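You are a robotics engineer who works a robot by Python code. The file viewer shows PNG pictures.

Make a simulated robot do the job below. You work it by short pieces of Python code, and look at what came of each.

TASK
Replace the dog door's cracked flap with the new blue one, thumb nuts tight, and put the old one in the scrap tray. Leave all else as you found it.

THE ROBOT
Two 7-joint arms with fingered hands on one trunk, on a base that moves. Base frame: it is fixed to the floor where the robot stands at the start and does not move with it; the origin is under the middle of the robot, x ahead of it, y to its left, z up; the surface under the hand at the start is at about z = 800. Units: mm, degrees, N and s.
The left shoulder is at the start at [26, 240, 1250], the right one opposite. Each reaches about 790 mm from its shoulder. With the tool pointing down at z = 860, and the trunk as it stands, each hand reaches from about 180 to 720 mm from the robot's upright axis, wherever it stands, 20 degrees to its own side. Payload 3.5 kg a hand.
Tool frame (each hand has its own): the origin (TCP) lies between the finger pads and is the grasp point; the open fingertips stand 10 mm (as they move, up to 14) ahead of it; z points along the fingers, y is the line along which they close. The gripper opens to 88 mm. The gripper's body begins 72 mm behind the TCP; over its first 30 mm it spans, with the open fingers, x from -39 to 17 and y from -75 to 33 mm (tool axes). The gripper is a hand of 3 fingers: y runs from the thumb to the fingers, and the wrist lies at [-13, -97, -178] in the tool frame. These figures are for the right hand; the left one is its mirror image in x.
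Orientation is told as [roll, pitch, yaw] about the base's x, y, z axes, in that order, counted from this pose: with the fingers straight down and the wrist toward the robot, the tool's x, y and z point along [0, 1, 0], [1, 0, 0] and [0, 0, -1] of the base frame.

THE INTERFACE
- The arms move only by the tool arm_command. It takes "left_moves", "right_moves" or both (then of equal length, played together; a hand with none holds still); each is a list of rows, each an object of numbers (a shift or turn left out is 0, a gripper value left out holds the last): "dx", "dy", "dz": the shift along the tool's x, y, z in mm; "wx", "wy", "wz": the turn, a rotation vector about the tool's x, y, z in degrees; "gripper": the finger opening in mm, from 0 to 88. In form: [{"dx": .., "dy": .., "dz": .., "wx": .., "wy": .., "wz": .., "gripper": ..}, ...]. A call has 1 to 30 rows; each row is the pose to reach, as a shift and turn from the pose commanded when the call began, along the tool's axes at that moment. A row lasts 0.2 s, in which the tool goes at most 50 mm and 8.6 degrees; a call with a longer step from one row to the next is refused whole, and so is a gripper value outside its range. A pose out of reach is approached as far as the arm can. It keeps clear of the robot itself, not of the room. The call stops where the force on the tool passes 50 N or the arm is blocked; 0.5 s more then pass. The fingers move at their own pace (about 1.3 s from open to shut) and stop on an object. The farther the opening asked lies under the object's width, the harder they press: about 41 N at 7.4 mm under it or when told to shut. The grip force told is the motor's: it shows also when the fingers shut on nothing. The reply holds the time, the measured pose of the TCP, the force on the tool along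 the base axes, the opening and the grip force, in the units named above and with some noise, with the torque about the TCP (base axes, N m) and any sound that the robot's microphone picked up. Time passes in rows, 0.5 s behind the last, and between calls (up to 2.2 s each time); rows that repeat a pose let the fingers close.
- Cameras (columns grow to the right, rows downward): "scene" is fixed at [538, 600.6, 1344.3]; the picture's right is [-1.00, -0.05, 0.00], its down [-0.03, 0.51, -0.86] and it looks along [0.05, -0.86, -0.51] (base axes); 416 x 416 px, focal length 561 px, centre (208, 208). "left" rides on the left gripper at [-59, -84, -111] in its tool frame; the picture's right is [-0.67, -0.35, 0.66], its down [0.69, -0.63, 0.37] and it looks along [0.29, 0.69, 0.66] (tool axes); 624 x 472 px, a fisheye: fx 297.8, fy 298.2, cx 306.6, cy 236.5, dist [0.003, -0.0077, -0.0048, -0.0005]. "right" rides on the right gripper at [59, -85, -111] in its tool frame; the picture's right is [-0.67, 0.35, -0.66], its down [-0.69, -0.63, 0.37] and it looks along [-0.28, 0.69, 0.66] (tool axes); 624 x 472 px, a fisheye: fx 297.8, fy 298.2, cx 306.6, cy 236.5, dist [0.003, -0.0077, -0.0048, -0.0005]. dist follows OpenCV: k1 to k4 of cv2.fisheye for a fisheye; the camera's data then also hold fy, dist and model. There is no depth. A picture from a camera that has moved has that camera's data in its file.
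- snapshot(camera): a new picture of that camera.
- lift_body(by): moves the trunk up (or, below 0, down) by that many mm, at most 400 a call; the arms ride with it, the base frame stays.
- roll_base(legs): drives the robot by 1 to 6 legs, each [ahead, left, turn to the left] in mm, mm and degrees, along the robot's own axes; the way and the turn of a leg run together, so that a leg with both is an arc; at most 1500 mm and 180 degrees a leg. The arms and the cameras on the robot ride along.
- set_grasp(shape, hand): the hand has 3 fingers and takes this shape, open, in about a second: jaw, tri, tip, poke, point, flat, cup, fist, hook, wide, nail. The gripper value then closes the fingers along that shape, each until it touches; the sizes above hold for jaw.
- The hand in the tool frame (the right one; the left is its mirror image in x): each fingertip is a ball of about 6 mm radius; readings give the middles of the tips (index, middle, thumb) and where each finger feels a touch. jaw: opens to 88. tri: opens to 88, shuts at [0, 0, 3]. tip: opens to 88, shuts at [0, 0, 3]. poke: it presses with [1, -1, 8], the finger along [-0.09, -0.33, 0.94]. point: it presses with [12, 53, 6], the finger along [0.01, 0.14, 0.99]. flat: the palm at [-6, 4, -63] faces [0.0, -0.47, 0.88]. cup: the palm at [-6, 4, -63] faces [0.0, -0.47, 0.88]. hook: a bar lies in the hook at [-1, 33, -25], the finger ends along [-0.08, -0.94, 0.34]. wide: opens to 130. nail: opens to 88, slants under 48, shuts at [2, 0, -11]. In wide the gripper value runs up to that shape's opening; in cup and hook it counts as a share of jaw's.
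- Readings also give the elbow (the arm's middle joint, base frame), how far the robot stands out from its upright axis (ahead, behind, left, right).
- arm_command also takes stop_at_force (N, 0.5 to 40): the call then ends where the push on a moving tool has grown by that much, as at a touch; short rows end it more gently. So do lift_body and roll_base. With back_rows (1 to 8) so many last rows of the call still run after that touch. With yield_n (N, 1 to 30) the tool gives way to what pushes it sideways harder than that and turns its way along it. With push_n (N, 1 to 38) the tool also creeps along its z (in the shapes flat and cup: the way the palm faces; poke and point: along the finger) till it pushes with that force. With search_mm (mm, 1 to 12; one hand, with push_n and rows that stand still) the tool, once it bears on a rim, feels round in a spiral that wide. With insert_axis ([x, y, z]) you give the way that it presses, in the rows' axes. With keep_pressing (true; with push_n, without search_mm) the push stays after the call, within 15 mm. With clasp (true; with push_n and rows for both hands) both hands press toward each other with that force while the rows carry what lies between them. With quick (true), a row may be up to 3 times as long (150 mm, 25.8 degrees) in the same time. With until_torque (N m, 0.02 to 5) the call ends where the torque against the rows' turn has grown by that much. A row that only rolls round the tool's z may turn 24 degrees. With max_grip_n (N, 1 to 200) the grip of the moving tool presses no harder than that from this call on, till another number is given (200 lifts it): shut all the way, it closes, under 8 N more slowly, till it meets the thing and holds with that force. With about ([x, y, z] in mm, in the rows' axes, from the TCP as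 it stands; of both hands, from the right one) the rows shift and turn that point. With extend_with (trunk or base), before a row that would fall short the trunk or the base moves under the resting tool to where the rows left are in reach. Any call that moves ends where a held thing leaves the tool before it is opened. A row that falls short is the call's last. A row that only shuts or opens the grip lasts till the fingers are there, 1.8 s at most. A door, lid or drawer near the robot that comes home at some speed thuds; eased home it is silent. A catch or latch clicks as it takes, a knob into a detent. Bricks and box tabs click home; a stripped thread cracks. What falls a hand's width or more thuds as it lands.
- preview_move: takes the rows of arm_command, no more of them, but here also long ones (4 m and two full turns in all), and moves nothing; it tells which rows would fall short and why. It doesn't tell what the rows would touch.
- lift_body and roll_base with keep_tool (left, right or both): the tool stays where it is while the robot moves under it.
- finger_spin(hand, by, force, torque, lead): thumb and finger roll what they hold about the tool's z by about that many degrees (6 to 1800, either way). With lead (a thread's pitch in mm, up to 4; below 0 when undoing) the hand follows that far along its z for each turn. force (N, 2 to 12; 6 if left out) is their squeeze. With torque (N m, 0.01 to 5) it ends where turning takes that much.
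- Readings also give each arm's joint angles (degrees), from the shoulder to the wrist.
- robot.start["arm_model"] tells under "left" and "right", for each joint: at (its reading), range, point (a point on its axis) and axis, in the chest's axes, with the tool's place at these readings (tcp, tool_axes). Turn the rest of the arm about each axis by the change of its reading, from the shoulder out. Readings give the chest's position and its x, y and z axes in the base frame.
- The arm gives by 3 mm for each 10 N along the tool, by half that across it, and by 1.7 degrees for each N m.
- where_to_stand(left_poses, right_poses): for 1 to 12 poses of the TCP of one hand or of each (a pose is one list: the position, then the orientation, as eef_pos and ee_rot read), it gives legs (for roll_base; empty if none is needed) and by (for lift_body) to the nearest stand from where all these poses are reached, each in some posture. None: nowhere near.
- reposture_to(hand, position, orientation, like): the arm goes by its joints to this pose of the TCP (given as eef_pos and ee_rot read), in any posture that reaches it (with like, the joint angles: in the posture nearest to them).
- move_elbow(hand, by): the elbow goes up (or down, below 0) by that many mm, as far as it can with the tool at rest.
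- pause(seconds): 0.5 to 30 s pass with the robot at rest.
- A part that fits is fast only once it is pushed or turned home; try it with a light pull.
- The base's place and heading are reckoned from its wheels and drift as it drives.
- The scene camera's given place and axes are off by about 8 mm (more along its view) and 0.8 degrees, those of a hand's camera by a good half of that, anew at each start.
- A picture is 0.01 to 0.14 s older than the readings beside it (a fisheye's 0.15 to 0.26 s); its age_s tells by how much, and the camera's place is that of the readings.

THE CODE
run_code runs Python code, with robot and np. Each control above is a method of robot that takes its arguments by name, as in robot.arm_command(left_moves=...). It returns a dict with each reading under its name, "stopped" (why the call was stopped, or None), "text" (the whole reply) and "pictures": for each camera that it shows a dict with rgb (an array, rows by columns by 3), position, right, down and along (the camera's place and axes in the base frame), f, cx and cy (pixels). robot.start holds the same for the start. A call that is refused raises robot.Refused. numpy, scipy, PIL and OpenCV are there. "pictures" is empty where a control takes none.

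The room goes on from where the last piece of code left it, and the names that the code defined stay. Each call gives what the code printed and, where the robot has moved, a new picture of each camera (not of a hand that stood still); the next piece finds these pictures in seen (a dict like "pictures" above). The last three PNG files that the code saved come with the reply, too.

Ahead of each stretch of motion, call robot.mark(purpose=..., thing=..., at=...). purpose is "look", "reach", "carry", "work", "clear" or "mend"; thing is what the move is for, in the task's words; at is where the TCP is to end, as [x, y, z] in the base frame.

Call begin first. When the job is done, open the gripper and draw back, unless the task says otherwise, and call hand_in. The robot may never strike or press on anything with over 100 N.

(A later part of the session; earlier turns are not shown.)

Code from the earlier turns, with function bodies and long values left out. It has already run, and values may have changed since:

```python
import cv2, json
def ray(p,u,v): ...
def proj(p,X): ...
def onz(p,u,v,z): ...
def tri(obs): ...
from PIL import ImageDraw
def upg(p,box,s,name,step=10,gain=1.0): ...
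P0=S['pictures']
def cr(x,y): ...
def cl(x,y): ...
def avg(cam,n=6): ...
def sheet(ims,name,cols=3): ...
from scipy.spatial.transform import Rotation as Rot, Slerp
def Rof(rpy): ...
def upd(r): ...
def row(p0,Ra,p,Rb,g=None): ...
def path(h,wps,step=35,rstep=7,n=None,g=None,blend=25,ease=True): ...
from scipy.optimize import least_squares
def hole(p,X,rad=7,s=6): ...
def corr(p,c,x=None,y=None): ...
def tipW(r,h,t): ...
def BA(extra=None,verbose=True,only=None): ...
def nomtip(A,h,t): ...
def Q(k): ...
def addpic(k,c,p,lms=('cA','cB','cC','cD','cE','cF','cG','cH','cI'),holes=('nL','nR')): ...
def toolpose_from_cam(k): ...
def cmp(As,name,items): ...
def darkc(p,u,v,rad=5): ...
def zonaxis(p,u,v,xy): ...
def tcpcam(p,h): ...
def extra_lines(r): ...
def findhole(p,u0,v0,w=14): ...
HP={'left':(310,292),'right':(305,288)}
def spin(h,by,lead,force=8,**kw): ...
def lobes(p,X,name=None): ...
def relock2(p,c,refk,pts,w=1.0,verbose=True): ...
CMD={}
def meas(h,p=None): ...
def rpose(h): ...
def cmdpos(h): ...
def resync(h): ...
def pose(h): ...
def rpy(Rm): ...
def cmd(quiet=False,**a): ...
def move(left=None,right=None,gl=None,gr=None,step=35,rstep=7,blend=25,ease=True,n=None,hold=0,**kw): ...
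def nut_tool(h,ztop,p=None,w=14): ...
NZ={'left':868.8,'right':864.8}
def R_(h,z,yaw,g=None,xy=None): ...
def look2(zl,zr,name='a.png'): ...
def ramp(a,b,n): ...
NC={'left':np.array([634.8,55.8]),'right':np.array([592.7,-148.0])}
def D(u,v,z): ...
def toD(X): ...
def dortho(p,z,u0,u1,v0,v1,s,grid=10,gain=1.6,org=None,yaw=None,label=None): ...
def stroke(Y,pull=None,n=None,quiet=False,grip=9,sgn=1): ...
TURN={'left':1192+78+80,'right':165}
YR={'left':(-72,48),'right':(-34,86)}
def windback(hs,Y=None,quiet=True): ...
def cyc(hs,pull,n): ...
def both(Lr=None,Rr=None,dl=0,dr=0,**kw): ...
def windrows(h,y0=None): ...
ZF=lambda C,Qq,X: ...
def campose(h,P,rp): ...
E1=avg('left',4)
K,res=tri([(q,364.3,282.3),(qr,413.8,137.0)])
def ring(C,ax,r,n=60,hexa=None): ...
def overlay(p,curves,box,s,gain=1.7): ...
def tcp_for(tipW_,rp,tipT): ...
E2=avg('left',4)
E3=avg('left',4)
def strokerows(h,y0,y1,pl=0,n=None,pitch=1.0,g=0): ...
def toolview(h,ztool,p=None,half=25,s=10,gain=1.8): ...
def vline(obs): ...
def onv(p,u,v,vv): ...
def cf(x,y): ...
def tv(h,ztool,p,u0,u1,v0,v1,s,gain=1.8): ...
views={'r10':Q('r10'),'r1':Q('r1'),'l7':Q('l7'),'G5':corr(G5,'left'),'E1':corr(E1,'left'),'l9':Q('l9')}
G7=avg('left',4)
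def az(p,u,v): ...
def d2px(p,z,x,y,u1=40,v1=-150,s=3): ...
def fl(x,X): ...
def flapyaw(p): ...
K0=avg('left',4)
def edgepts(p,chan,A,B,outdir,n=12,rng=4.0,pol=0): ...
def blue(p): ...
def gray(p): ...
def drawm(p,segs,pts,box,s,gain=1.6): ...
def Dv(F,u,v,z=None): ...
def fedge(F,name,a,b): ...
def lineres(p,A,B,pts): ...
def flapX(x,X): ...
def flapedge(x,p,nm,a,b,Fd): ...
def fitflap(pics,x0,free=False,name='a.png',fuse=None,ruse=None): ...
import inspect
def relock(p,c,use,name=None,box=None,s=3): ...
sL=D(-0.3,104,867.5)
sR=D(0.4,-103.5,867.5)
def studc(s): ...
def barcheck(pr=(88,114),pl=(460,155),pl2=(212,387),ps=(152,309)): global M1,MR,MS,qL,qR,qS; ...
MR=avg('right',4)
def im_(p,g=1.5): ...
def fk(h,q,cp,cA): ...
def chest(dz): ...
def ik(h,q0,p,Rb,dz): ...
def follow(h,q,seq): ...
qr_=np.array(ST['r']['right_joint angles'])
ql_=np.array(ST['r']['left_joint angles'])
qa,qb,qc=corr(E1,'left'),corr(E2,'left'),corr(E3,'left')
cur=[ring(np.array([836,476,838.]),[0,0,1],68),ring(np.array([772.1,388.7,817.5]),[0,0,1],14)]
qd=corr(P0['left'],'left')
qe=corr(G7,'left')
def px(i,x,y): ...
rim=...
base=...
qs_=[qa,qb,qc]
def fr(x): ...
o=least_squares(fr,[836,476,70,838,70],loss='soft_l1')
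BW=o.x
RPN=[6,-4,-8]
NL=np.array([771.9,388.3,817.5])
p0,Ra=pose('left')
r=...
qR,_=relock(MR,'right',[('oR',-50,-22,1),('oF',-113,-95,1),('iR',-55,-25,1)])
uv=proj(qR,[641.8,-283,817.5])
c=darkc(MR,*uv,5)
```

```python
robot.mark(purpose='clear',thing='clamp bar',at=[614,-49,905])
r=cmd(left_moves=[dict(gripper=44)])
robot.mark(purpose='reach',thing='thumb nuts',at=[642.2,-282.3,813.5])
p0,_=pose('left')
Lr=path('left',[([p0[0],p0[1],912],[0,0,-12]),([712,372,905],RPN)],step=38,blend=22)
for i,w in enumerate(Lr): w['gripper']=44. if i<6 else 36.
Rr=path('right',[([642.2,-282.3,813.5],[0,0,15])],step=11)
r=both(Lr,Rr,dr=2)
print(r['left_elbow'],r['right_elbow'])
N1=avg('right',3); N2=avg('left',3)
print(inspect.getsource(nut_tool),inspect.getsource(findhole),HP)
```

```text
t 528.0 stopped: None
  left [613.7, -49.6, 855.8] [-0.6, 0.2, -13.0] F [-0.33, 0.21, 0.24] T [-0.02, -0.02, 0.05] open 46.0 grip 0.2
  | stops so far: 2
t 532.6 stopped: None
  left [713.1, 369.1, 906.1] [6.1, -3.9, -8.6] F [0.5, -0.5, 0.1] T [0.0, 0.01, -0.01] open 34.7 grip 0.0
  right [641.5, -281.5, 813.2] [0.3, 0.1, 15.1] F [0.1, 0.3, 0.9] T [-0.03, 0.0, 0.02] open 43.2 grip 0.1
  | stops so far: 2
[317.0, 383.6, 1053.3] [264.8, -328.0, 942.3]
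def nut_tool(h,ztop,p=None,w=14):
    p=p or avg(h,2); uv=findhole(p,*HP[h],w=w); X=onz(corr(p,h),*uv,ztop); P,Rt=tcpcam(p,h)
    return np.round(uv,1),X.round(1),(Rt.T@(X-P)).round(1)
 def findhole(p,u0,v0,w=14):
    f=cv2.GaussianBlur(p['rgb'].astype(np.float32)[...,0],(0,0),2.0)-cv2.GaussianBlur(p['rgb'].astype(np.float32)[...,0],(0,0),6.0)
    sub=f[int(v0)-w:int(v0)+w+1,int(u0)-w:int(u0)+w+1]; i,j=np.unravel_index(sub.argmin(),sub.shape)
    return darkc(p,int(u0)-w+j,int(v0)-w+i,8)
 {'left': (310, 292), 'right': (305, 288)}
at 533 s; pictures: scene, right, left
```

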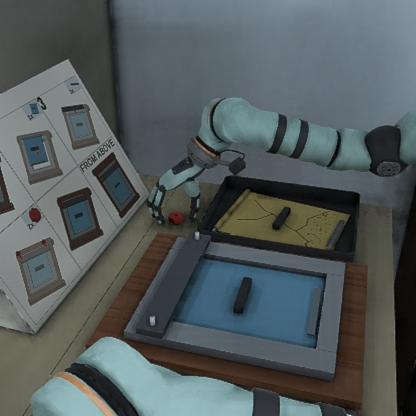

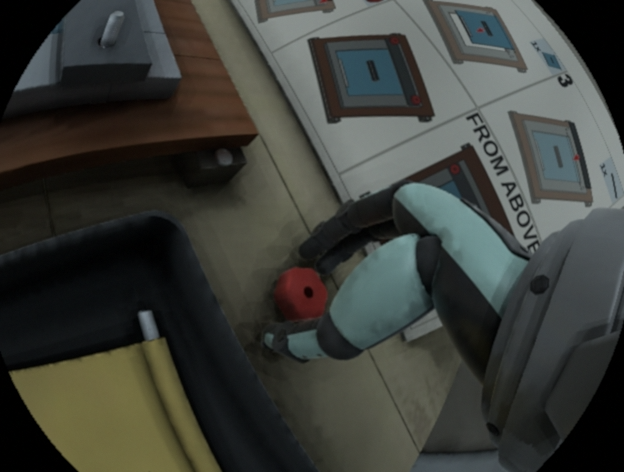

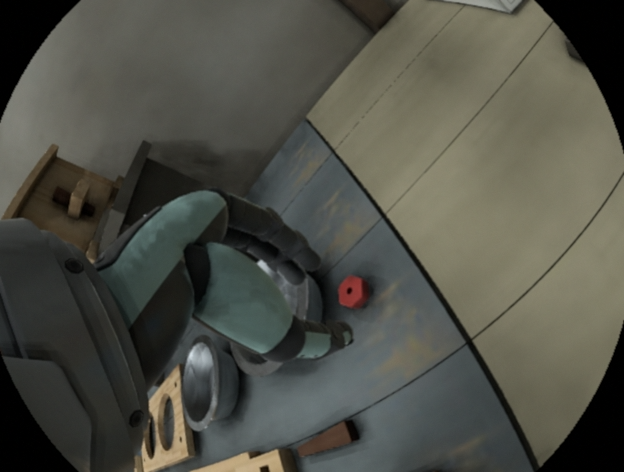

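```python
print(nut_tool('right',817.5,N1))
q2_=corr(N2,'left'); c=darkc(N2,350,291,4); print(c,onz(q2_,*c,817.5).round(1),tri([(q2_,*c),(qc,*darkc(E3,368,263,7))]))
overlay(q2_,[ring(np.array([BW[0],BW[1],BW[3]]),[0,0,1],BW[2]),ring(np.array([836,476,838.]),[0,0,1],72),ring(NL,[0,0,1],14)],(200,230,400,400),5,1.5).save('a.png')
```

```text
(array([308.1, 292. ]), array([ 643.3, -283.6,  817.5]), array([-1.7, -0.6, -2.4]))
(np.float64(348.9516831799068), np.float64(290.3929753466949)) [770.8 387.6 817.5] (array([770.7, 387.3, 818.1]), array([0.3, 0.3]))
at 533 s; pictures: a.png
```

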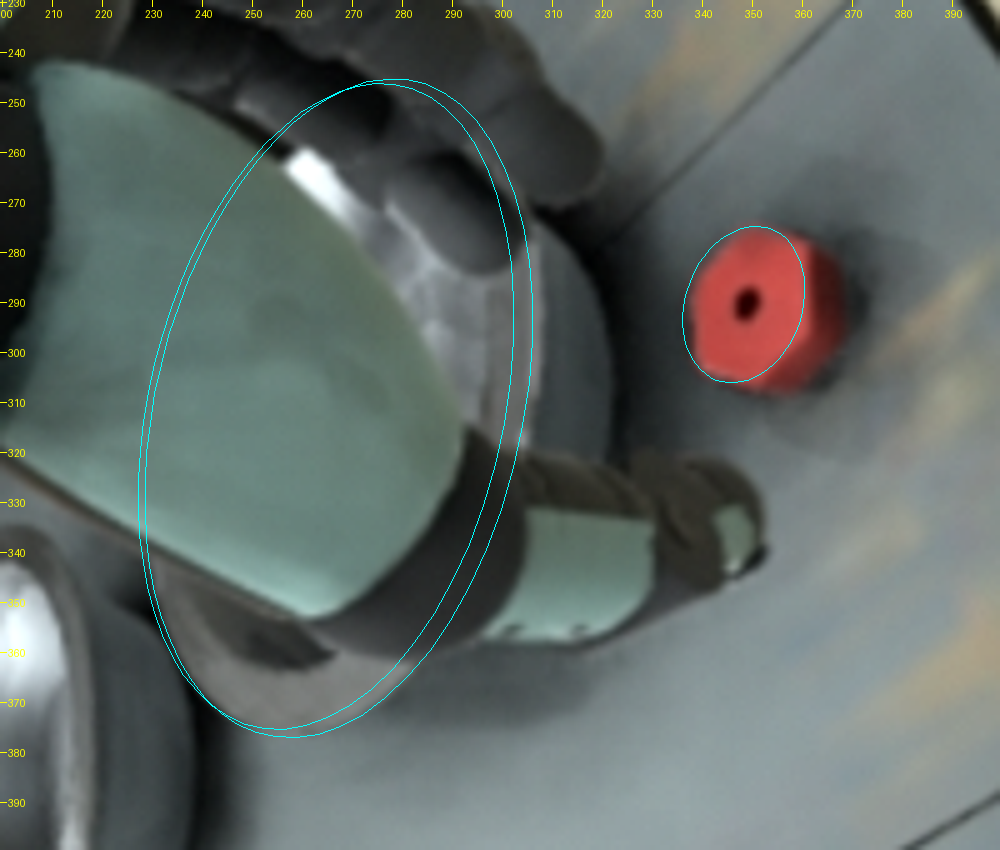

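```python
robot.mark(purpose='reach',thing='right thumb nut',at=[642.2,-282.3,813.5])
r=cmd(right_moves=[dict(gripper=0)],max_grip_n=8)
print(nut_tool('right',817.5))
ok=22<r['right_opening']<32
if ok:
    robot.mark(purpose='carry',thing='right thumb nut',at=[660,-190,1002])
    r=move(right=[([642,-280,870],[0,0,16]),([660,-190,1002],[0,0,35])],step=28)
    print(r['right_elbow'],r['right_joint angles'])
```

```text
t 534.3 stopped: None
  right [641.7, -281.3, 812.8] [0.3, 0.1, 15.1] F [-0.07, 0.01, 0.39] T [-0.03, -0.02, 0.02] open 20.3 grip 8.3
  | right_touch: [[4.3, 12.4, 4.1], [-7.0, 12.3, 3.9], [0.5, -15.8, 3.5]]
  | stops so far: 2
(array([307.6, 292.9]), array([ 642.5, -283.4,  817.5]), array([-1.4, -1.5, -2.7]))
at 534 s; pictures: scene, right
```

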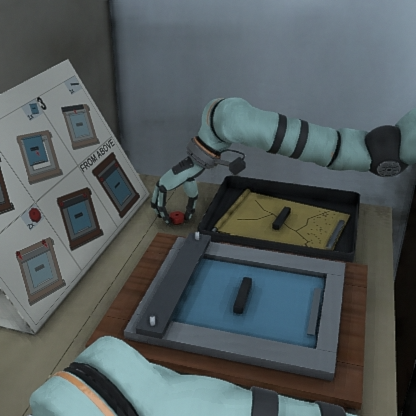

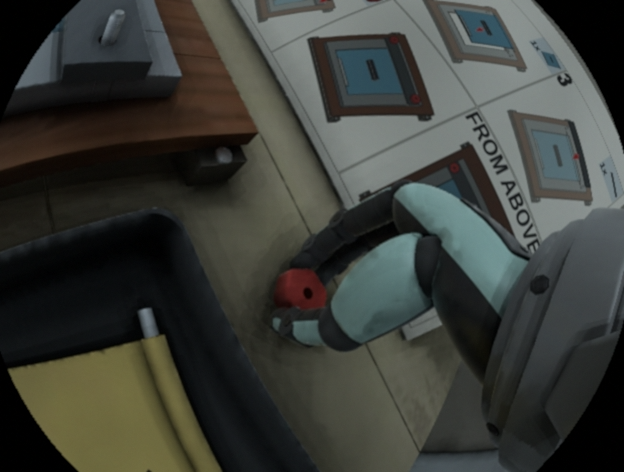

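```python
robot.mark(purpose='carry',thing='right thumb nut',at=[660,-190,1002])
r=move(right=[([642,-280,870],[0,0,16]),([660,-190,1002],[0,0,35])],step=28)
print(r['right_elbow'],r['right_joint angles'])
print(findhole(avg('right',2),307,292))
```

```text
t 537.0 stopped: None
  right [658.9, -188.4, 1002.2] [0.2, 0.2, 35.1] F [-1.0, -0.6, 0.6] T [0.01, -0.02, -0.02] open 20.3 grip 8.1
  | right_touch: [[3.3, 11.0, 2.6], [-8.1, 13.6, 3.5], [0.5, -14.8, 2.7]]
  | stops so far: 2
[341.0, -295.1, 1031.2] [65.7, 23.2, 0.5, 70.2, 75.2, -112.2, 18.7]
(np.float64(307.8989728795434), np.float64(294.3406736743533))
at 537 s; pictures: scene, right
```

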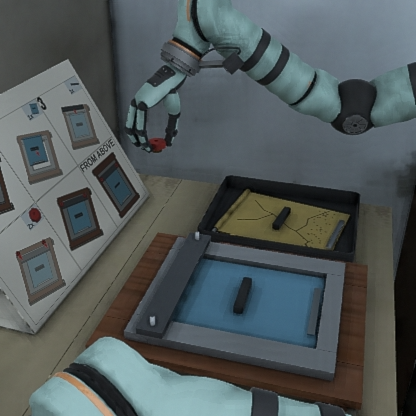

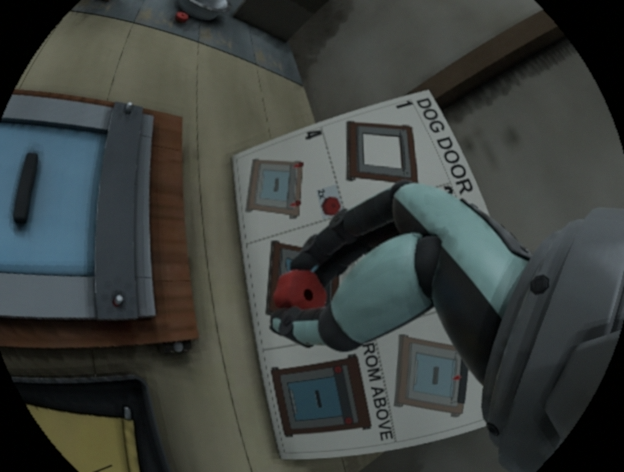

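```python
robot.mark(purpose='reach',thing='left thumb nut',at=[771,386.5,815])
r=upd(robot.lift_body(by=-160,keep_tool='both')); CMD['left']=CMD['right']=None
print(r['text'])
p0,Ra=pose('left')
print(robot.preview_move(left_moves=[row(p0,Ra,[769,384,862],Rof(RPN)),row(p0,Ra,[771,386.5,815],Rof(RPN))])['text'])
```

```text
time_s: 540.1
left_eef_pos: [712.8, 369.6, 908.5]
left_ee_rot: [6.1, -3.9, -8.6]
left_ft_force: [0.3, 0.3, 0.1]
left_wrist_torque: [0.01, -0.02, 0.01]
left_opening: 35.0
left_gripper_force: 0.0
left_shape: jaw
left_fingertips: [[-4.5, 23.8, 2.8], [8.9, 23.8, 2.6], [0.6, -24.1, 3.0]]
left_joint angles: [79.4, 63.4, -15.5, 79.2, 88.0, -102.8, 39.6]
left_elbow: [364.8, 440.4, 929.0]
right_eef_pos: [660.0, -188.5, 1002.9]
right_ee_rot: [0.2, 0.1, 35.1]
right_ft_force: [-0.5, -0.7, -0.1]
right_wrist_torque: [-0.03, 0.0, -0.01]
right_opening: 20.3
right_gripper_force: 8.5
right_shape: jaw
right_fingertips: [[5.3, 13.6, 3.8], [-9.7, 15.2, 3.3], [0.3, -19.8, 2.6]]
right_touch: [[3.2, 11.1, 4.3], [-9.2, 12.7, 3.2], [0.3, -15.2, 2.5]]
right_joint angles: [96.3, 40.2, -3.8, 80.8, 114.2, -146.2, 58.6]
right_elbow: [434.3, -325.0, 949.7]
trunk travel left (down, up): [-67.0, 387.0]
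robot x, y, heading: [-1.5, -0.6, 0.1]
stands out: [766.0, 244.0, 517.0, 396.0]
chest position: [89.5, 0.2, 971.1]
chest axes: [[0.9226, -0.0002, -0.3859], [0.0, 1.0, -0.0006], [0.3859, 0.0005, 0.9226]]
stops so far: 2
every row is in reach
left fingertips at the last pose, as now bent (base frame): [[794.0, 379.0, 814.0], [796.0, 393.0, 815.0], [747.0, 391.0, 811.0]]
at 540 s; pictures: scene
```

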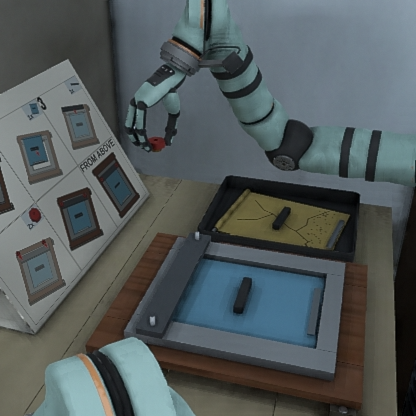

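```python
cpn=np.array(r['chest position']); cAn=np.array(r['chest axes']).T
chest0=chest
def chest(dz): return cpn,cAn
ql_=np.array(r['left_joint angles']); print(fk('left',ql_,cpn,cAn)[0])
PAN=np.array([[616-129*t,446+42*t,z] for t in np.linspace(0,1.3,14) for z in (936,900,860)]+[[590,452,950]])
def clr(pts):
    S_=np.vstack([pts[3]+(pts[5]-pts[3])*t for t in np.linspace(0,1,30)]); d=np.linalg.norm(S_[:,None]-PAN[None],axis=2); i,j=np.unravel_index(d.argmin(),d.shape); return d.min().round(0),S_[i].round(0),PAN[j].round(0)
for rp_ in (RPN,[6,-2,-8],[8,-3,-6]):
    q=ql_.copy()
    for P_ in ([725,375,895],[740,378,885],[755,381,875],[769,384,862],[770,385,840],[771,386.5,815]):
        q,pts,e=ik('left',q,np.array(P_,float),Rof(rp_),0)
        if P_[2] in(862,815): print(rp_,P_,pts[3].round(0),pts[5].round(0),round(e,1),clr(pts))
```

```text
[711.27748306 369.65010475 911.23317538]
[6, -4, -8] [769, 384, 862] [396. 407. 921.] [ 660.  393. 1033.] 0.0 (np.float64(73.0), array([569., 398., 994.]), array([590., 452., 950.]))
[6, -4, -8] [771, 386.5, 815] [389. 409. 898.] [662. 396. 986.] 0.0 (np.float64(54.0), array([587., 399., 962.]), array([590., 452., 950.]))
[6, -2, -8] [769, 384, 862] [401. 401. 927.] [ 666.  392. 1037.] 0.0 (np.float64(76.0), array([565., 396., 995.]), array([590., 452., 950.]))
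[6, -2, -8] [771, 386.5, 815] [394. 404. 903.] [668. 395. 990.] 0.0 (np.float64(56.0), array([583., 398., 963.]), array([590., 452., 950.]))
[8, -3, -6] [769, 384, 862] [398. 404. 923.] [ 662.  383. 1035.] 0.0 (np.float64(79.0), array([562., 391., 992.]), array([590., 452., 950.]))
[8, -3, -6] [771, 386.5, 815] [391. 407. 900.] [664. 385. 988.] 0.0 (np.float64(62.0), array([580., 392., 960.]), array([590., 452., 950.]))
at 540 s; pictures: none, as the robot has not moved
```

```python
RPN=[7,-3,-7]
robot.mark(purpose='reach',thing='left thumb nut',at=[771,386.5,815])
r=move(left=[([764,381,880],RPN),([770,384.5,845],RPN)],step=20,blend=20)
print(r['left_elbow'])
N2=avg('left',3); q2_=corr(N2,'left'); uv=proj(q2_,[771,387.5,817.5]); c=findhole(N2,*uv,w=8); X=onz(q2_,*c,817.5); P,Rt=tcpcam(N2,'left'); print(c,X.round(1),P.round(1))
overlay(q2_,[ring(np.array([BW[0],BW[1],BW[3]]),[0,0,1],BW[2]),ring(X,[0,0,1],14)],(200,200,420,400),4.5,1.5).save('a.png')
```

```text
t 542.0 stopped: None
  left [770.0, 385.5, 845.4] [6.9, -3.3, -6.9] F [-0.1, -0.1, -0.6] T [-0.01, -0.01, 0.0] open 35.0 grip 0.2
  | right_touch: [[2.8, 11.4, 4.0], [-8.6, 11.4, 3.6], [1.0, -14.7, 3.0]]
  | stops so far: 2
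[389.0, 405.0, 918.6]
(np.float64(342.14561115162326), np.float64(306.0194701446611)) [771.8 389.8 817.5] [770.4 385.2 843.8]
at 542 s; pictures: scene, left, a.png
```

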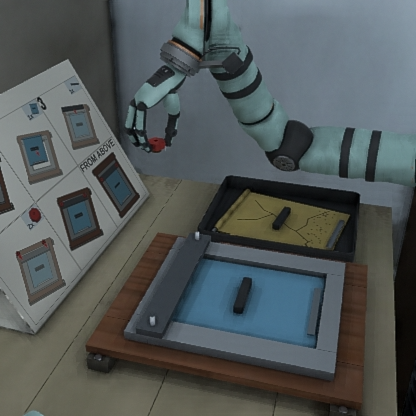

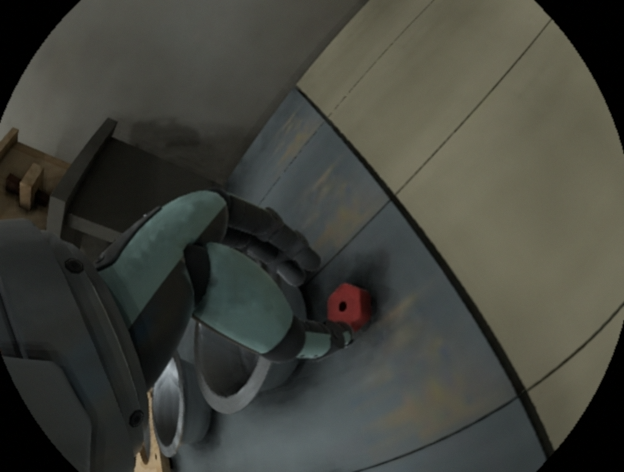

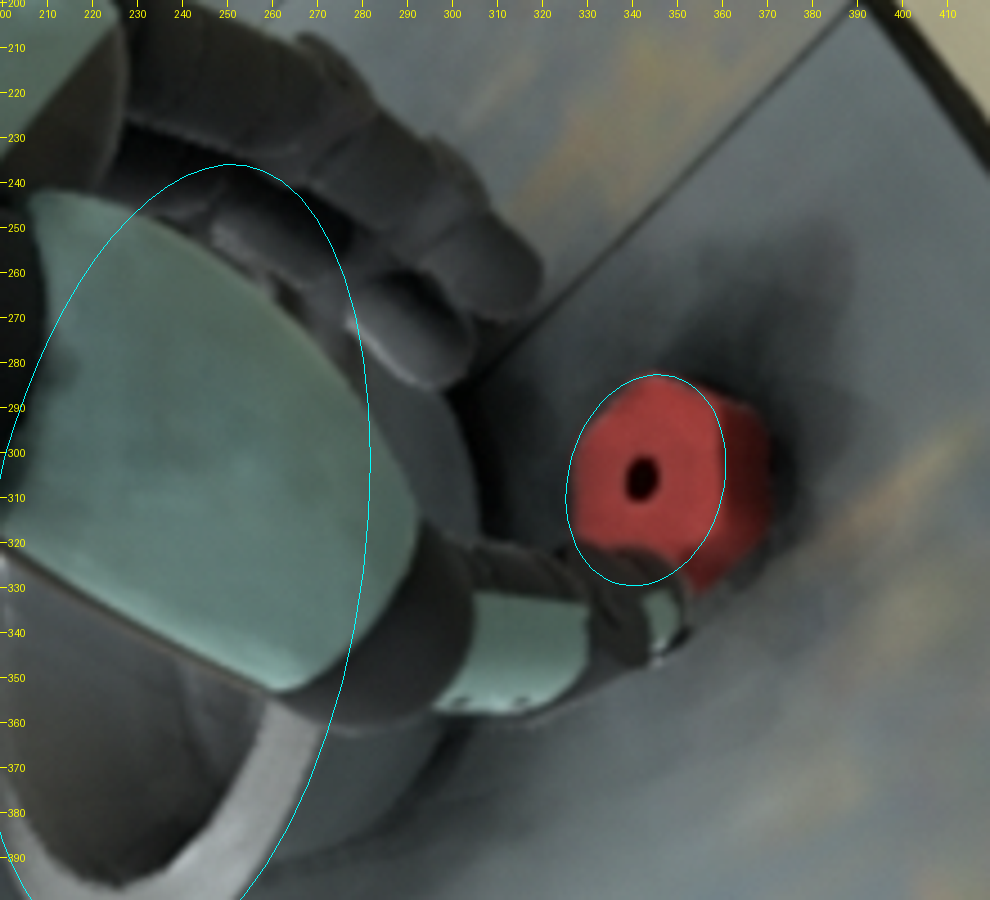

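```python
r=move(left=[([770.6,386.5,830],RPN),([770.6,386.8,814.2],RPN)],step=5,stop_at_force=3)
print(r['left_elbow'])
N3=avg('left',3); print(nut_tool('left',817.5,N3))
```

```text
t 544.2 stopped: None
  left [770.6, 388.1, 813.1] [7.0, -3.3, -6.9] F [-0.5, 0.2, -0.6] T [-0.02, 0.01, -0.01] open 35.0 grip 0.1
  | right_touch: [[3.2, 11.1, 4.1], [-9.5, 11.8, 2.7], [-0.2, -15.3, 2.9]]
  | stops so far: 2
[385.5, 409.3, 896.0]
(array([307.8, 294.4]), array([769. , 389.4, 817.5]), array([ 1.8, -0.4, -3.8]))
at 544 s; pictures: scene, left
```

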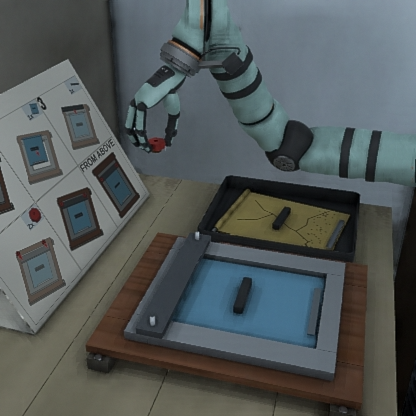

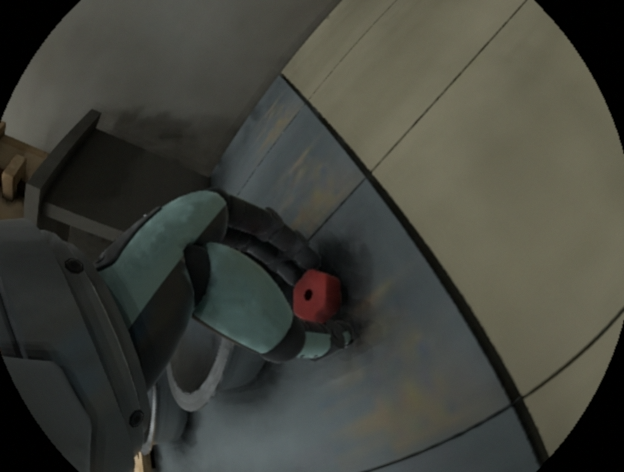

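```python
r=cmd(left_moves=[dict(gripper=0)],max_grip_n=8)
print(nut_tool('left',817.5))
T=np.array(r.get('left_touch',[]))
if len(T)==3 and 17<r['left_opening']<30:
    robot.mark(purpose='carry',thing='left thumb nut',at=[700,330,915])
    r=move(left=[([767,382,860],RPN),([715,335,915],[3,-1,0])],step=22,blend=20)
    print(r['left_elbow'],findhole(avg('left',2),309,293))
```

```text
t 545.3 stopped: None
  left [770.7, 388.1, 813.4] [6.9, -3.3, -6.9] F [0.02, -0.14, 0.33] T [0.01, 0.02, 0.04] open 24.9 grip 7.3
  | left_touch: [[-4.6, 14.7, 3.1], [8.5, 14.7, 3.5], [0.7, -12.5, 3.1]]
  | right_touch: [[2.8, 11.5, 3.9], [-8.9, 11.1, 3.0], [-1.0, -15.0, 3.3]]
  | stops so far: 2
(array([308.4, 296.8]), array([768.1, 390. , 817.5]), array([ 2.3, -1.5, -3.5]))
t 547.6 stopped: None
  left [713.3, 333.6, 913.6] [3.0, -1.0, 0.2] F [-0.1, 1.1, -1.2] T [-0.02, 0.01, 0.01] open 23.3 grip 8.3
  | left_touch: [[-4.1, 14.6, 2.9], [7.8, 15.5, 2.7], [1.2, -12.4, 2.4]]
  | right_touch: [[3.4, 9.9, 3.7], [-7.5, 12.0, 3.0], [-0.4, -14.9, 2.2]]
  | stops so far: 2
[383.8, 418.8, 935.6] (np.float64(307.4598262330237), np.float64(296.2381660475957))
at 548 s; pictures: scene, left
```

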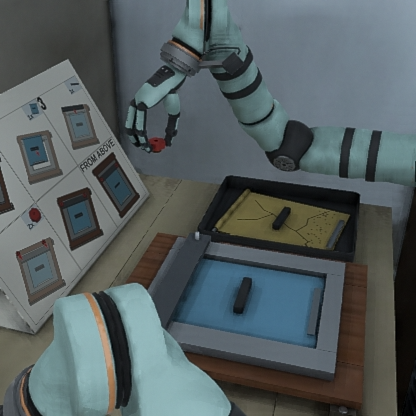

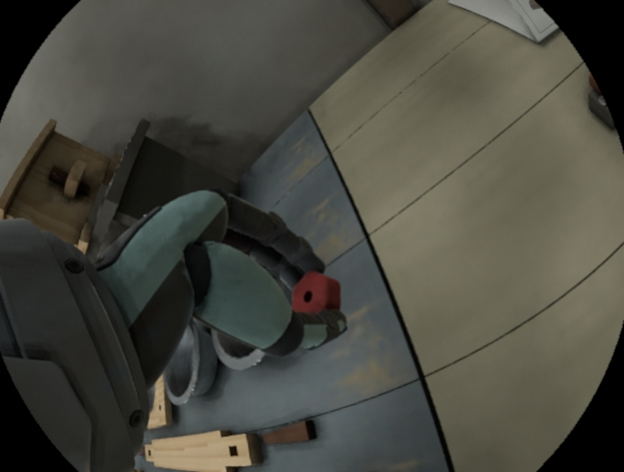

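```python
robot.mark(purpose='carry',thing='thumb nuts',at=[634.8,55.8,892])
r=upd(robot.lift_body(by=160,keep_tool='both')); CMD['left']=CMD['right']=None
chest=chest0
print(r['text'])
print(NC,NZ,TURN,YR)
```

```text
time_s: 550.6
left_eef_pos: [713.1, 334.3, 913.5]
left_ee_rot: [2.9, -0.9, 0.2]
left_ft_force: [-0.6, -0.2, 0.2]
left_wrist_torque: [0.02, -0.02, 0.0]
left_opening: 23.3
left_gripper_force: 8.3
left_shape: jaw
left_fingertips: [[-4.1, 17.3, 3.7], [9.3, 18.5, 2.8], [0.5, -17.2, 2.6]]
left_touch: [[-2.9, 12.7, 3.0], [8.5, 14.1, 2.8], [1.5, -12.6, 2.1]]
left_joint angles: [65.4, 41.3, -28.4, 52.8, 64.6, -74.1, 33.1]
left_elbow: [325.8, 370.0, 1062.6]
right_eef_pos: [659.9, -189.4, 1000.8]
right_ee_rot: [0.3, 0.3, 35.1]
right_ft_force: [0.0, 0.0, -0.3]
right_wrist_torque: [-0.01, -0.02, 0.01]
right_opening: 20.9
right_gripper_force: 7.3
right_shape: jaw
right_fingertips: [[5.3, 13.6, 3.8], [-9.2, 16.2, 2.7], [1.2, -19.0, 2.3]]
right_touch: [[4.2, 11.5, 3.8], [-8.6, 11.9, 3.2], [1.3, -15.0, 1.6]]
right_joint angles: [65.7, 21.5, 2.9, 70.1, 73.4, -113.5, 17.9]
right_elbow: [340.6, -290.2, 1029.3]
trunk travel left (down, up): [-227.0, 227.0]
robot x, y, heading: [-1.5, -0.6, 0.1]
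stands out: [763.0, 241.0, 444.0, 348.0]
chest position: [17.1, 0.6, 1150.2]
chest axes: [[0.9899, -0.0001, -0.1414], [0.0, 1.0, -0.0004], [0.1414, 0.0004, 0.9899]]
stops so far: 2
{'left': array([634.8,  55.8]), 'right': array([ 592.7, -148. ])} {'left': 872.9111111111112, 'right': 873.0666666666671} {'left': 1570, 'right': 1449} {'left': (-72, 48), 'right': (-34, 86)}
at 551 s; pictures: scene
```

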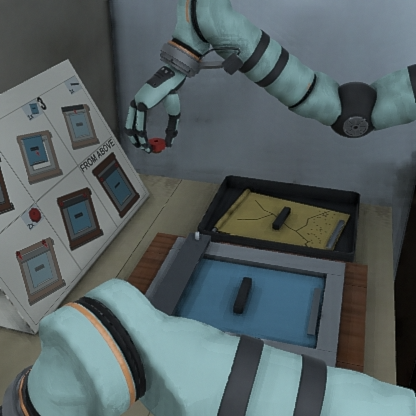

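```python
robot.mark(purpose='carry',thing='thumb nuts',at=[635.5,54,890])
Lr=path('left',[([645,90,912],[7,-3.3,-5]),([635.5,54,890],[7,-3.3,-5])],step=30,blend=18)
Rr=path('right',[([598,-150,915],[0,0,38]),([593.2,-145.8,889],[0,0,38])],n=len(Lr),blend=12)
r=both(Lr,Rr)
print(r['left_elbow'],r['right_elbow']); print([l for l in r['text'].split('\n') if 'allow' in l])
N1=avg('right',4); N2=avg('left',4); NS=avg('scene',6)
```

```text
t 554.2 stopped: None
  left [637.1, 53.6, 890.6] [7.1, -3.5, -4.8] F [0.5, 0.0, 0.4] T [-0.01, -0.02, 0.0] open 23.3 grip 8.7
  right [593.3, -145.4, 888.3] [0.3, -0.2, 37.9] F [-0.4, 0.8, -0.2] T [0.01, -0.02, 0.03] open 19.4 grip 7.9
  | left_touch: [[-4.0, 14.2, 2.7], [8.4, 13.4, 2.5], [1.1, -13.0, 3.6]]
  | right_touch: [[3.9, 11.3, 3.9], [-8.9, 11.7, 2.5], [0.0, -14.9, 3.0]]
  | stops so far: 2
[336.2, 262.9, 1009.5] [274.8, -281.5, 936.2]
["left joints allow a turn about the tool's z of: [90.0, -70.0]", "right joints allow a turn about the tool's z of: [110.0, -80.0]"]
at 554 s; pictures: scene, right, left
```

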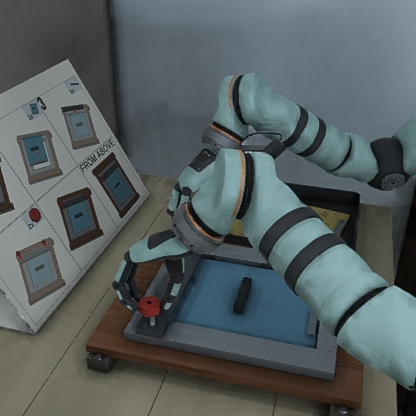

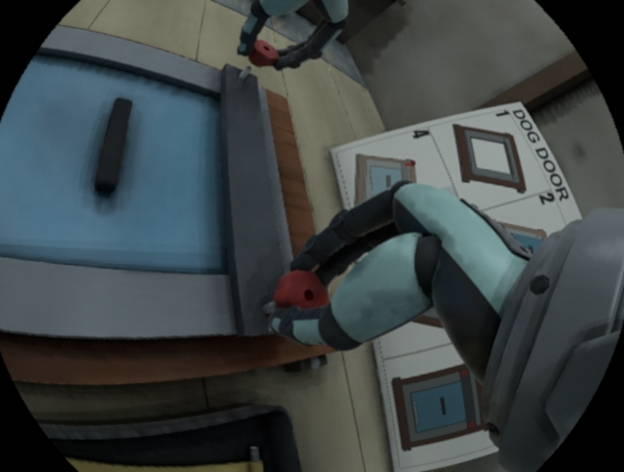

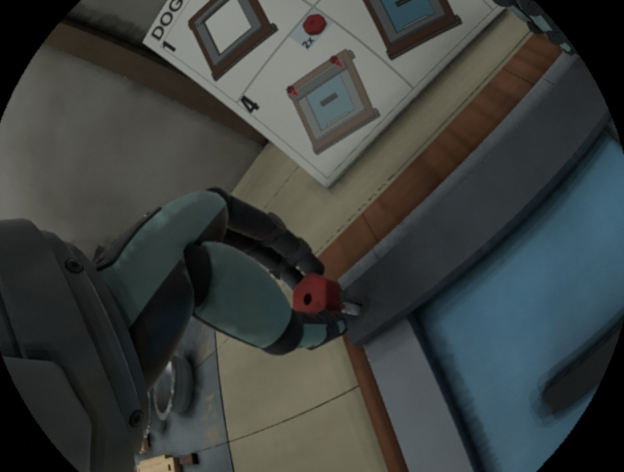

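```python
qL,iL_=relock(N2,'left',[('iL',-130,-25,1),('oL',-110,-25,1),('iR',-60,-25,1)],box=(300,60,624,472),s=1.6)
qS,iS_=relock(NS,'scene',[('oL',-220,30,1),('iL',-200,-45,1),('oF',95,112,1),('iR',-140,-60,1)],box=(110,220,350,385),s=3.2)
qR,iR_=relock(N1,'right',[('oR',-150,-25,1),('iR',-140,-25,1),('oL',-150,-25,1),('oF',-60,100,1)],box=(0,0,340,360),s=2)
sheet([iL_,iS_,iR_],'a.png',3)
def stud2(s): return [ring(s,[0,0,1],3),ring(s-[0,0,14],[0,0,1],3)]
sheet([overlay(qL,stud2(sL),(280,260,380,340),8,2.2),overlay(qR,stud2(sL),(225,25,295,95),9,2.2),overlay(qS,stud2(sL),(130,285,175,335),13,1.6),overlay(qR,stud2(sR),(245,255,345,335),8,2.2)],'b.png',2)
```

```text
left [-0.09 -0.55  1.94 -0.25  0.03 -0.08] n [('iL', 6, np.float64(0.15)), ('oL', 6, np.float64(0.15)), ('iR', 1, np.float64(0.48))]
scene [-0.08 -0.1   0.03 -0.    0.01 -0.  ] n [('oL', 8, np.float64(0.23)), ('iL', 8, np.float64(-0.03)), ('oF', 8, np.float64(0.01)), ('iR', 8, np.float64(0.38))]
right [-0.43 -0.2   0.04  0.08 -0.03 -0.01] n [('oR', 8, np.float64(0.16)), ('iR', 8, np.float64(0.11)), ('oL', 8, np.float64(-0.07)), ('oF', 8, np.float64(0.0))]
at 554 s; pictures: b.png
```

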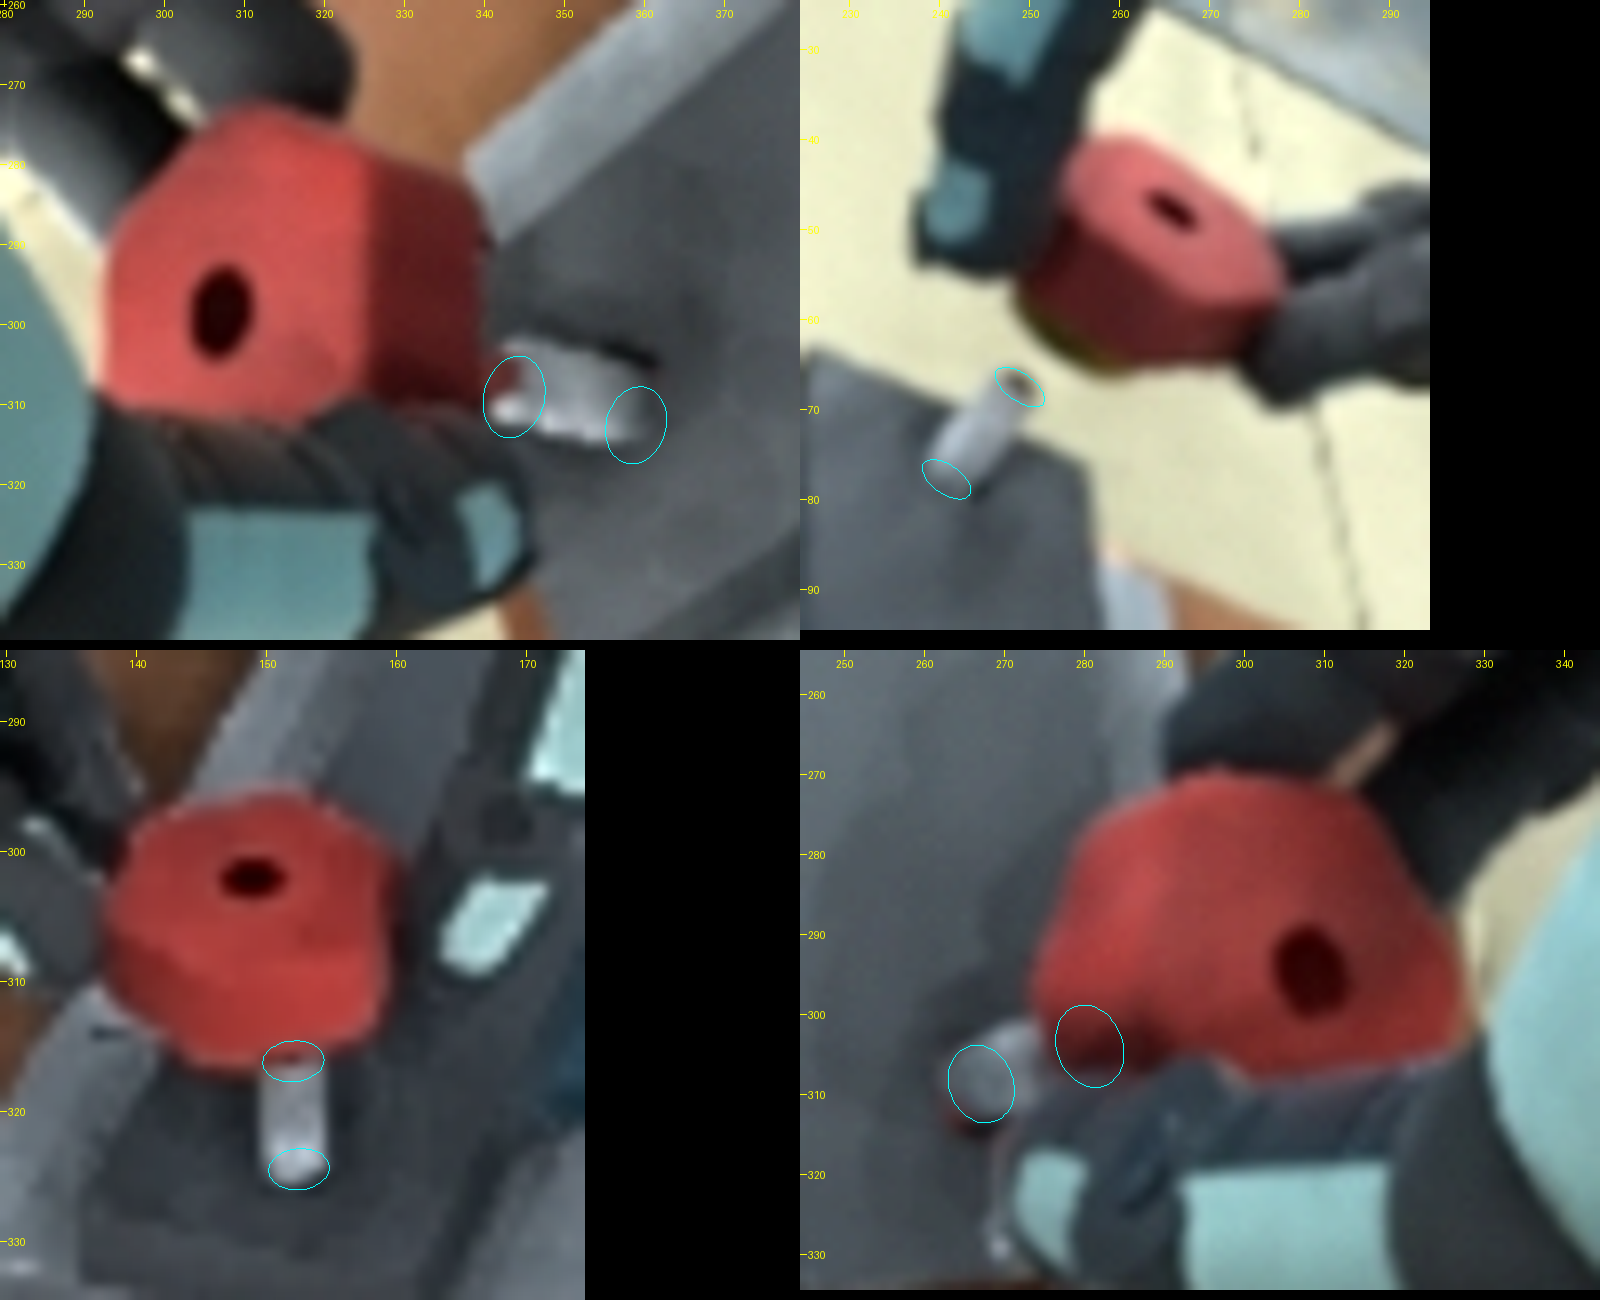

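```python
from scipy.spatial import ConvexHull
def redc(p,box,s=4):
    f=p['rgb'][box[1]:box[3],box[0]:box[2]].astype(np.float32); f=cv2.resize(f,None,fx=s,fy=s,interpolation=cv2.INTER_CUBIC)
    k=(f[...,0]-np.maximum(f[...,1],f[...,2]))/(f.sum(2)+25)
    return k
def nutcont(p,box,thr=0.14,s=4):
    k=redc(p,box,s); m=(k>thr).astype(np.uint8); cs_,_=cv2.findContours(m,cv2.RETR_EXTERNAL,cv2.CHAIN_APPROX_NONE); c=max(cs_,key=cv2.contourArea)[:,0,:]
    return (c[::6]+.5)/s-.5+np.array(box[:2])
def nutmodel(x,sh=(13.6,0.75,11.5)):
    Rn_=Rot.from_rotvec([x[3],x[4],0],degrees=True).as_matrix(); t=np.linspace(0,2*np.pi,73); rr=sh[0]+sh[1]*np.cos(6*(t-np.radians(x[5])))
    top=np.c_[rr*np.cos(t),rr*np.sin(t),0*t]; hub=np.c_[9*np.cos(t),9*np.sin(t),0*t-17.5]
    return [x[:3]+a@Rn_.T for a in (top,top-[0,0,sh[2]],hub,hub*[1/3,1/3,0],hub*[1/3,1/3,1])]
def sdist(uv,pts):
    H=ConvexHull(uv); return (pts@H.equations[:,:2].T+H.equations[:,2]).max(1)
def anchor(q,X,uv):
    d=ray(q,*uv); o=np.array(q['position']); e=(X-o)-d*((X-o)@d); q=dict(q); q['position']=o+e; return q
def fitnut(views,x0,prior=None):
    best=None
    for ph in (0,15,30,45):
        def f(z):
            M=nutmodel(z[:6],z[6:9]); out=[]
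            for i,(q,pts,hole) in enumerate(views):
                d=sdist(proj(q,np.vstack(M[:2])),pts)-z[9+i]; out+=[np.where(d<0,-np.sqrt(np.log1p((d/.5)**2))*.6,d/.5),(proj(q,z[:3])-hole)/.15]
            out+=[(z[6:9]-[13.6,.75,11.5])/[.3,.3,.3],z[9:]/.3]
            if prior: out.append(prior(z))
            return np.concatenate(out)
        o=least_squares(f,np.r_[x0,0,0,ph,13.6,.75,11.5,np.zeros(len(views))],loss='soft_l1')
        if best is None or o.cost<best.cost: best=o
    return best.x
def nutshow(q,x,pts,box,s,extra=[]):
    im=overlay(q,nutmodel(x[:6],x[6:9])+extra,box,s,2.0); d=ImageDraw.Draw(im)
    for u,v in pts: a,b=(u-box[0]+.5)*s,(v-box[1]+.5)*s; d.ellipse([a-1.5,b-1.5,a+1.5,b+1.5],fill='yellow')
    return im
qL=anchor(qL,sL-[0,0,7],(351.2,308.3)); qS=anchor(qS,sL-[0,0,7],(152.0,proj(qS,sL-[0,0,7])[1]))
VW=[(qL,(280,260,380,340),darkc(N2,307,298,8),8),(qR,(225,25,295,95),darkc(N1,265.5,48,4.5),9),(qS,(130,285,175,335),darkc(NS,149,302,4),13)]
X,res=tri([(q,*h_) for q,_,h_,_ in VW]); print(X,res,toD(X))
views=[(q,nutcont(q,b,0.17),np.array(h_)) for q,b,h_,_ in VW]
xL=fitnut(views,X); print(xL.round(2)); M=nutmodel(xL[:6]); print('top',toD(xL[:3]),'bottom',toD(M[2][:-1].mean(0)))
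sheet([nutshow(q,xL,v[1],b,s,stud2(sL)) for (q,b,_,s),v in zip(VW,views)],'a.png',2)
```

```text
Traceback (most recent call last):
  File "code116", line 35, in <module>
    VW=[(qL,(280,260,380,340),darkc(N2,307,298,8),8),(qR,(225,25,295,95),darkc(N1,265.5,48,4.5),9),(qS,(130,285,175,335),darkc(NS,149,302,4),13)]
                                                                         ~~~~~^^^^^^^^^^^^^^^^^
  File "code18", line 6, in darkc
    ys,xs=np.mgrid[int(v)-rad-1:int(v)+rad+2,int(u)-rad-1:int(u)+rad+2]; I=red[ys,xs]; m=np.hypot(xs-u,ys-v)<=rad
                                                                           ~~~^^^^^^^
IndexError: arrays used as indices must be of integer (or boolean) type
at 554 s; pictures: none, as the robot has not moved
```

```python
VW=[(qL,(280,260,380,340),darkc(N2,307,298,8),8),(qR,(225,25,295,95),darkc(N1,265.5,48,4),9),(qS,(130,285,175,335),darkc(NS,149,302,4),13)]
X,res=tri([(q,*h_) for q,_,h_,_ in VW]); print(X,res,toD(X))
views=[(q,nutcont(q,b,0.17),np.array(h_)) for q,b,h_,_ in VW]
xL=fitnut(views,X); print(xL.round(2)); M=nutmodel(xL[:6]); print('top',toD(xL[:3]),'bottom',toD(M[2][:-1].mean(0)))
sheet([nutshow(q,xL,v[1],b,s,stud2(sL)) for (q,b,_,s),v in zip(VW,views)],'a.png',2)
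```

```text
[636.8  58.1 892.3] [0.2 0.3 0.1] [  1.5 106.7 892.3]
[636.8   58.26 892.22  -7.22  -1.46  25.94  13.72   0.7   11.78   0.39
  -0.56  -0.07]
top [  1.5 106.9 892.2] bottom [  2.4 104.8 874.9]
at 554 s; pictures: a.png
```

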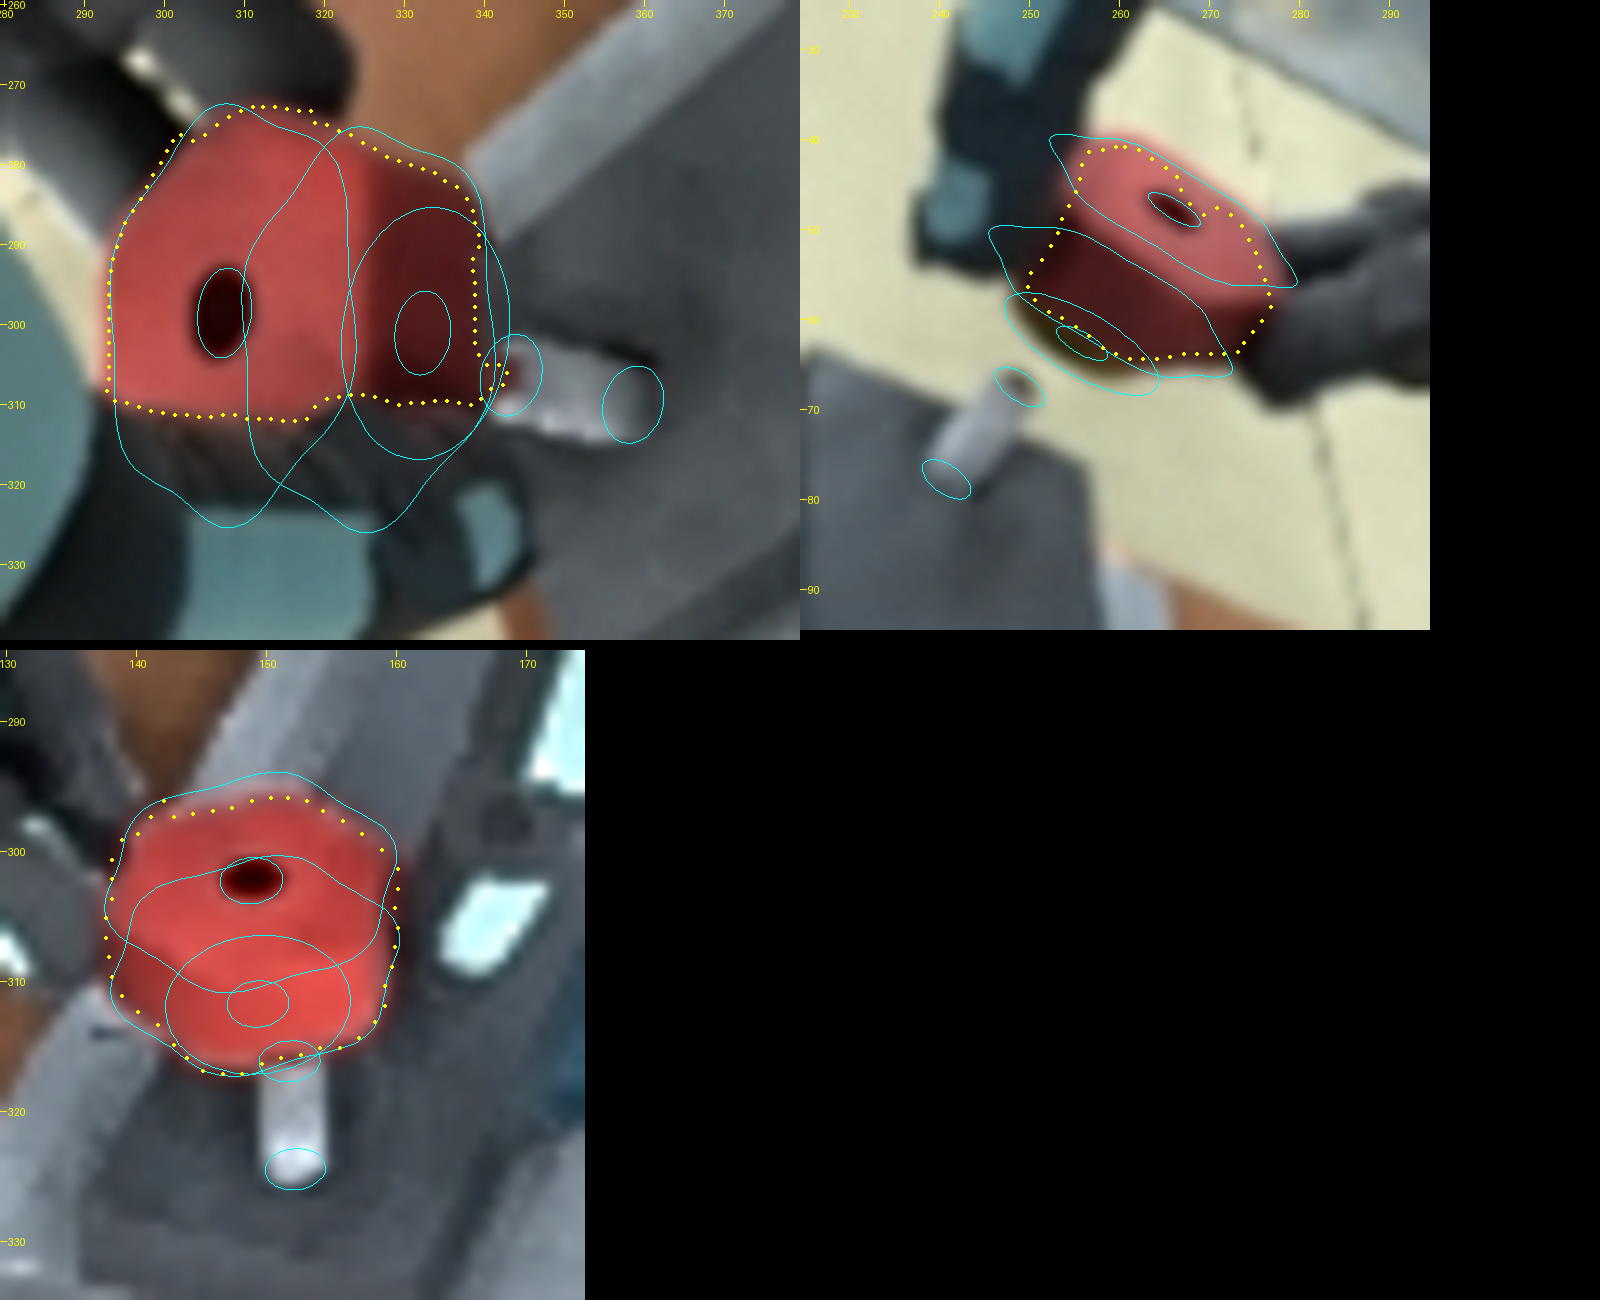

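```python
q3_=corr(N3,'left'); X3=onz(q3_,307.8,294.4,817.5)
def hexm(x,sh=(12.9,3.0,11.5)):
    a,rho,th=sh; Rn_=Rot.from_rotvec([x[3],x[4],0],degrees=True).as_matrix(); P_=[]
    for k in range(6):
        c=np.radians(x[5]+60*k); cc=(a-rho)/np.cos(np.pi/6)*np.array([np.cos(c),np.sin(c)])
        for t in np.linspace(-np.pi/6,np.pi/6,5): P_.append([*(cc+rho*np.array([np.cos(c+t),np.sin(c+t)])),0])
    top=np.array(P_+P_[:1]); t=np.linspace(0,2*np.pi,37); hub=np.c_[9*np.cos(t),9*np.sin(t),0*t-17.5]
    return [np.array(x[:3])+a_@Rn_.T for a_ in (top,top-[0,0,th],hub,hub*[1/3,1/3,0],hub*[1/3,1/3,1])]
qM=corr(MR,'right'); XM=onz(qM,241.1,312.6,817.5)
sheet([upg(N3,(280,260,360,335),10,None,10,2.2),upg(N2,(280,260,360,335),10,None,10,2.2),overlay(q3_,hexm([*X3,0,0,25])[:2],(280,260,360,335),10,2.2),overlay(qM,hexm([*XM,0,0,20])[:2],(205,280,285,355),10,2.2)],'a.png',2)
```

```text
at 554 s; pictures: a.png
```

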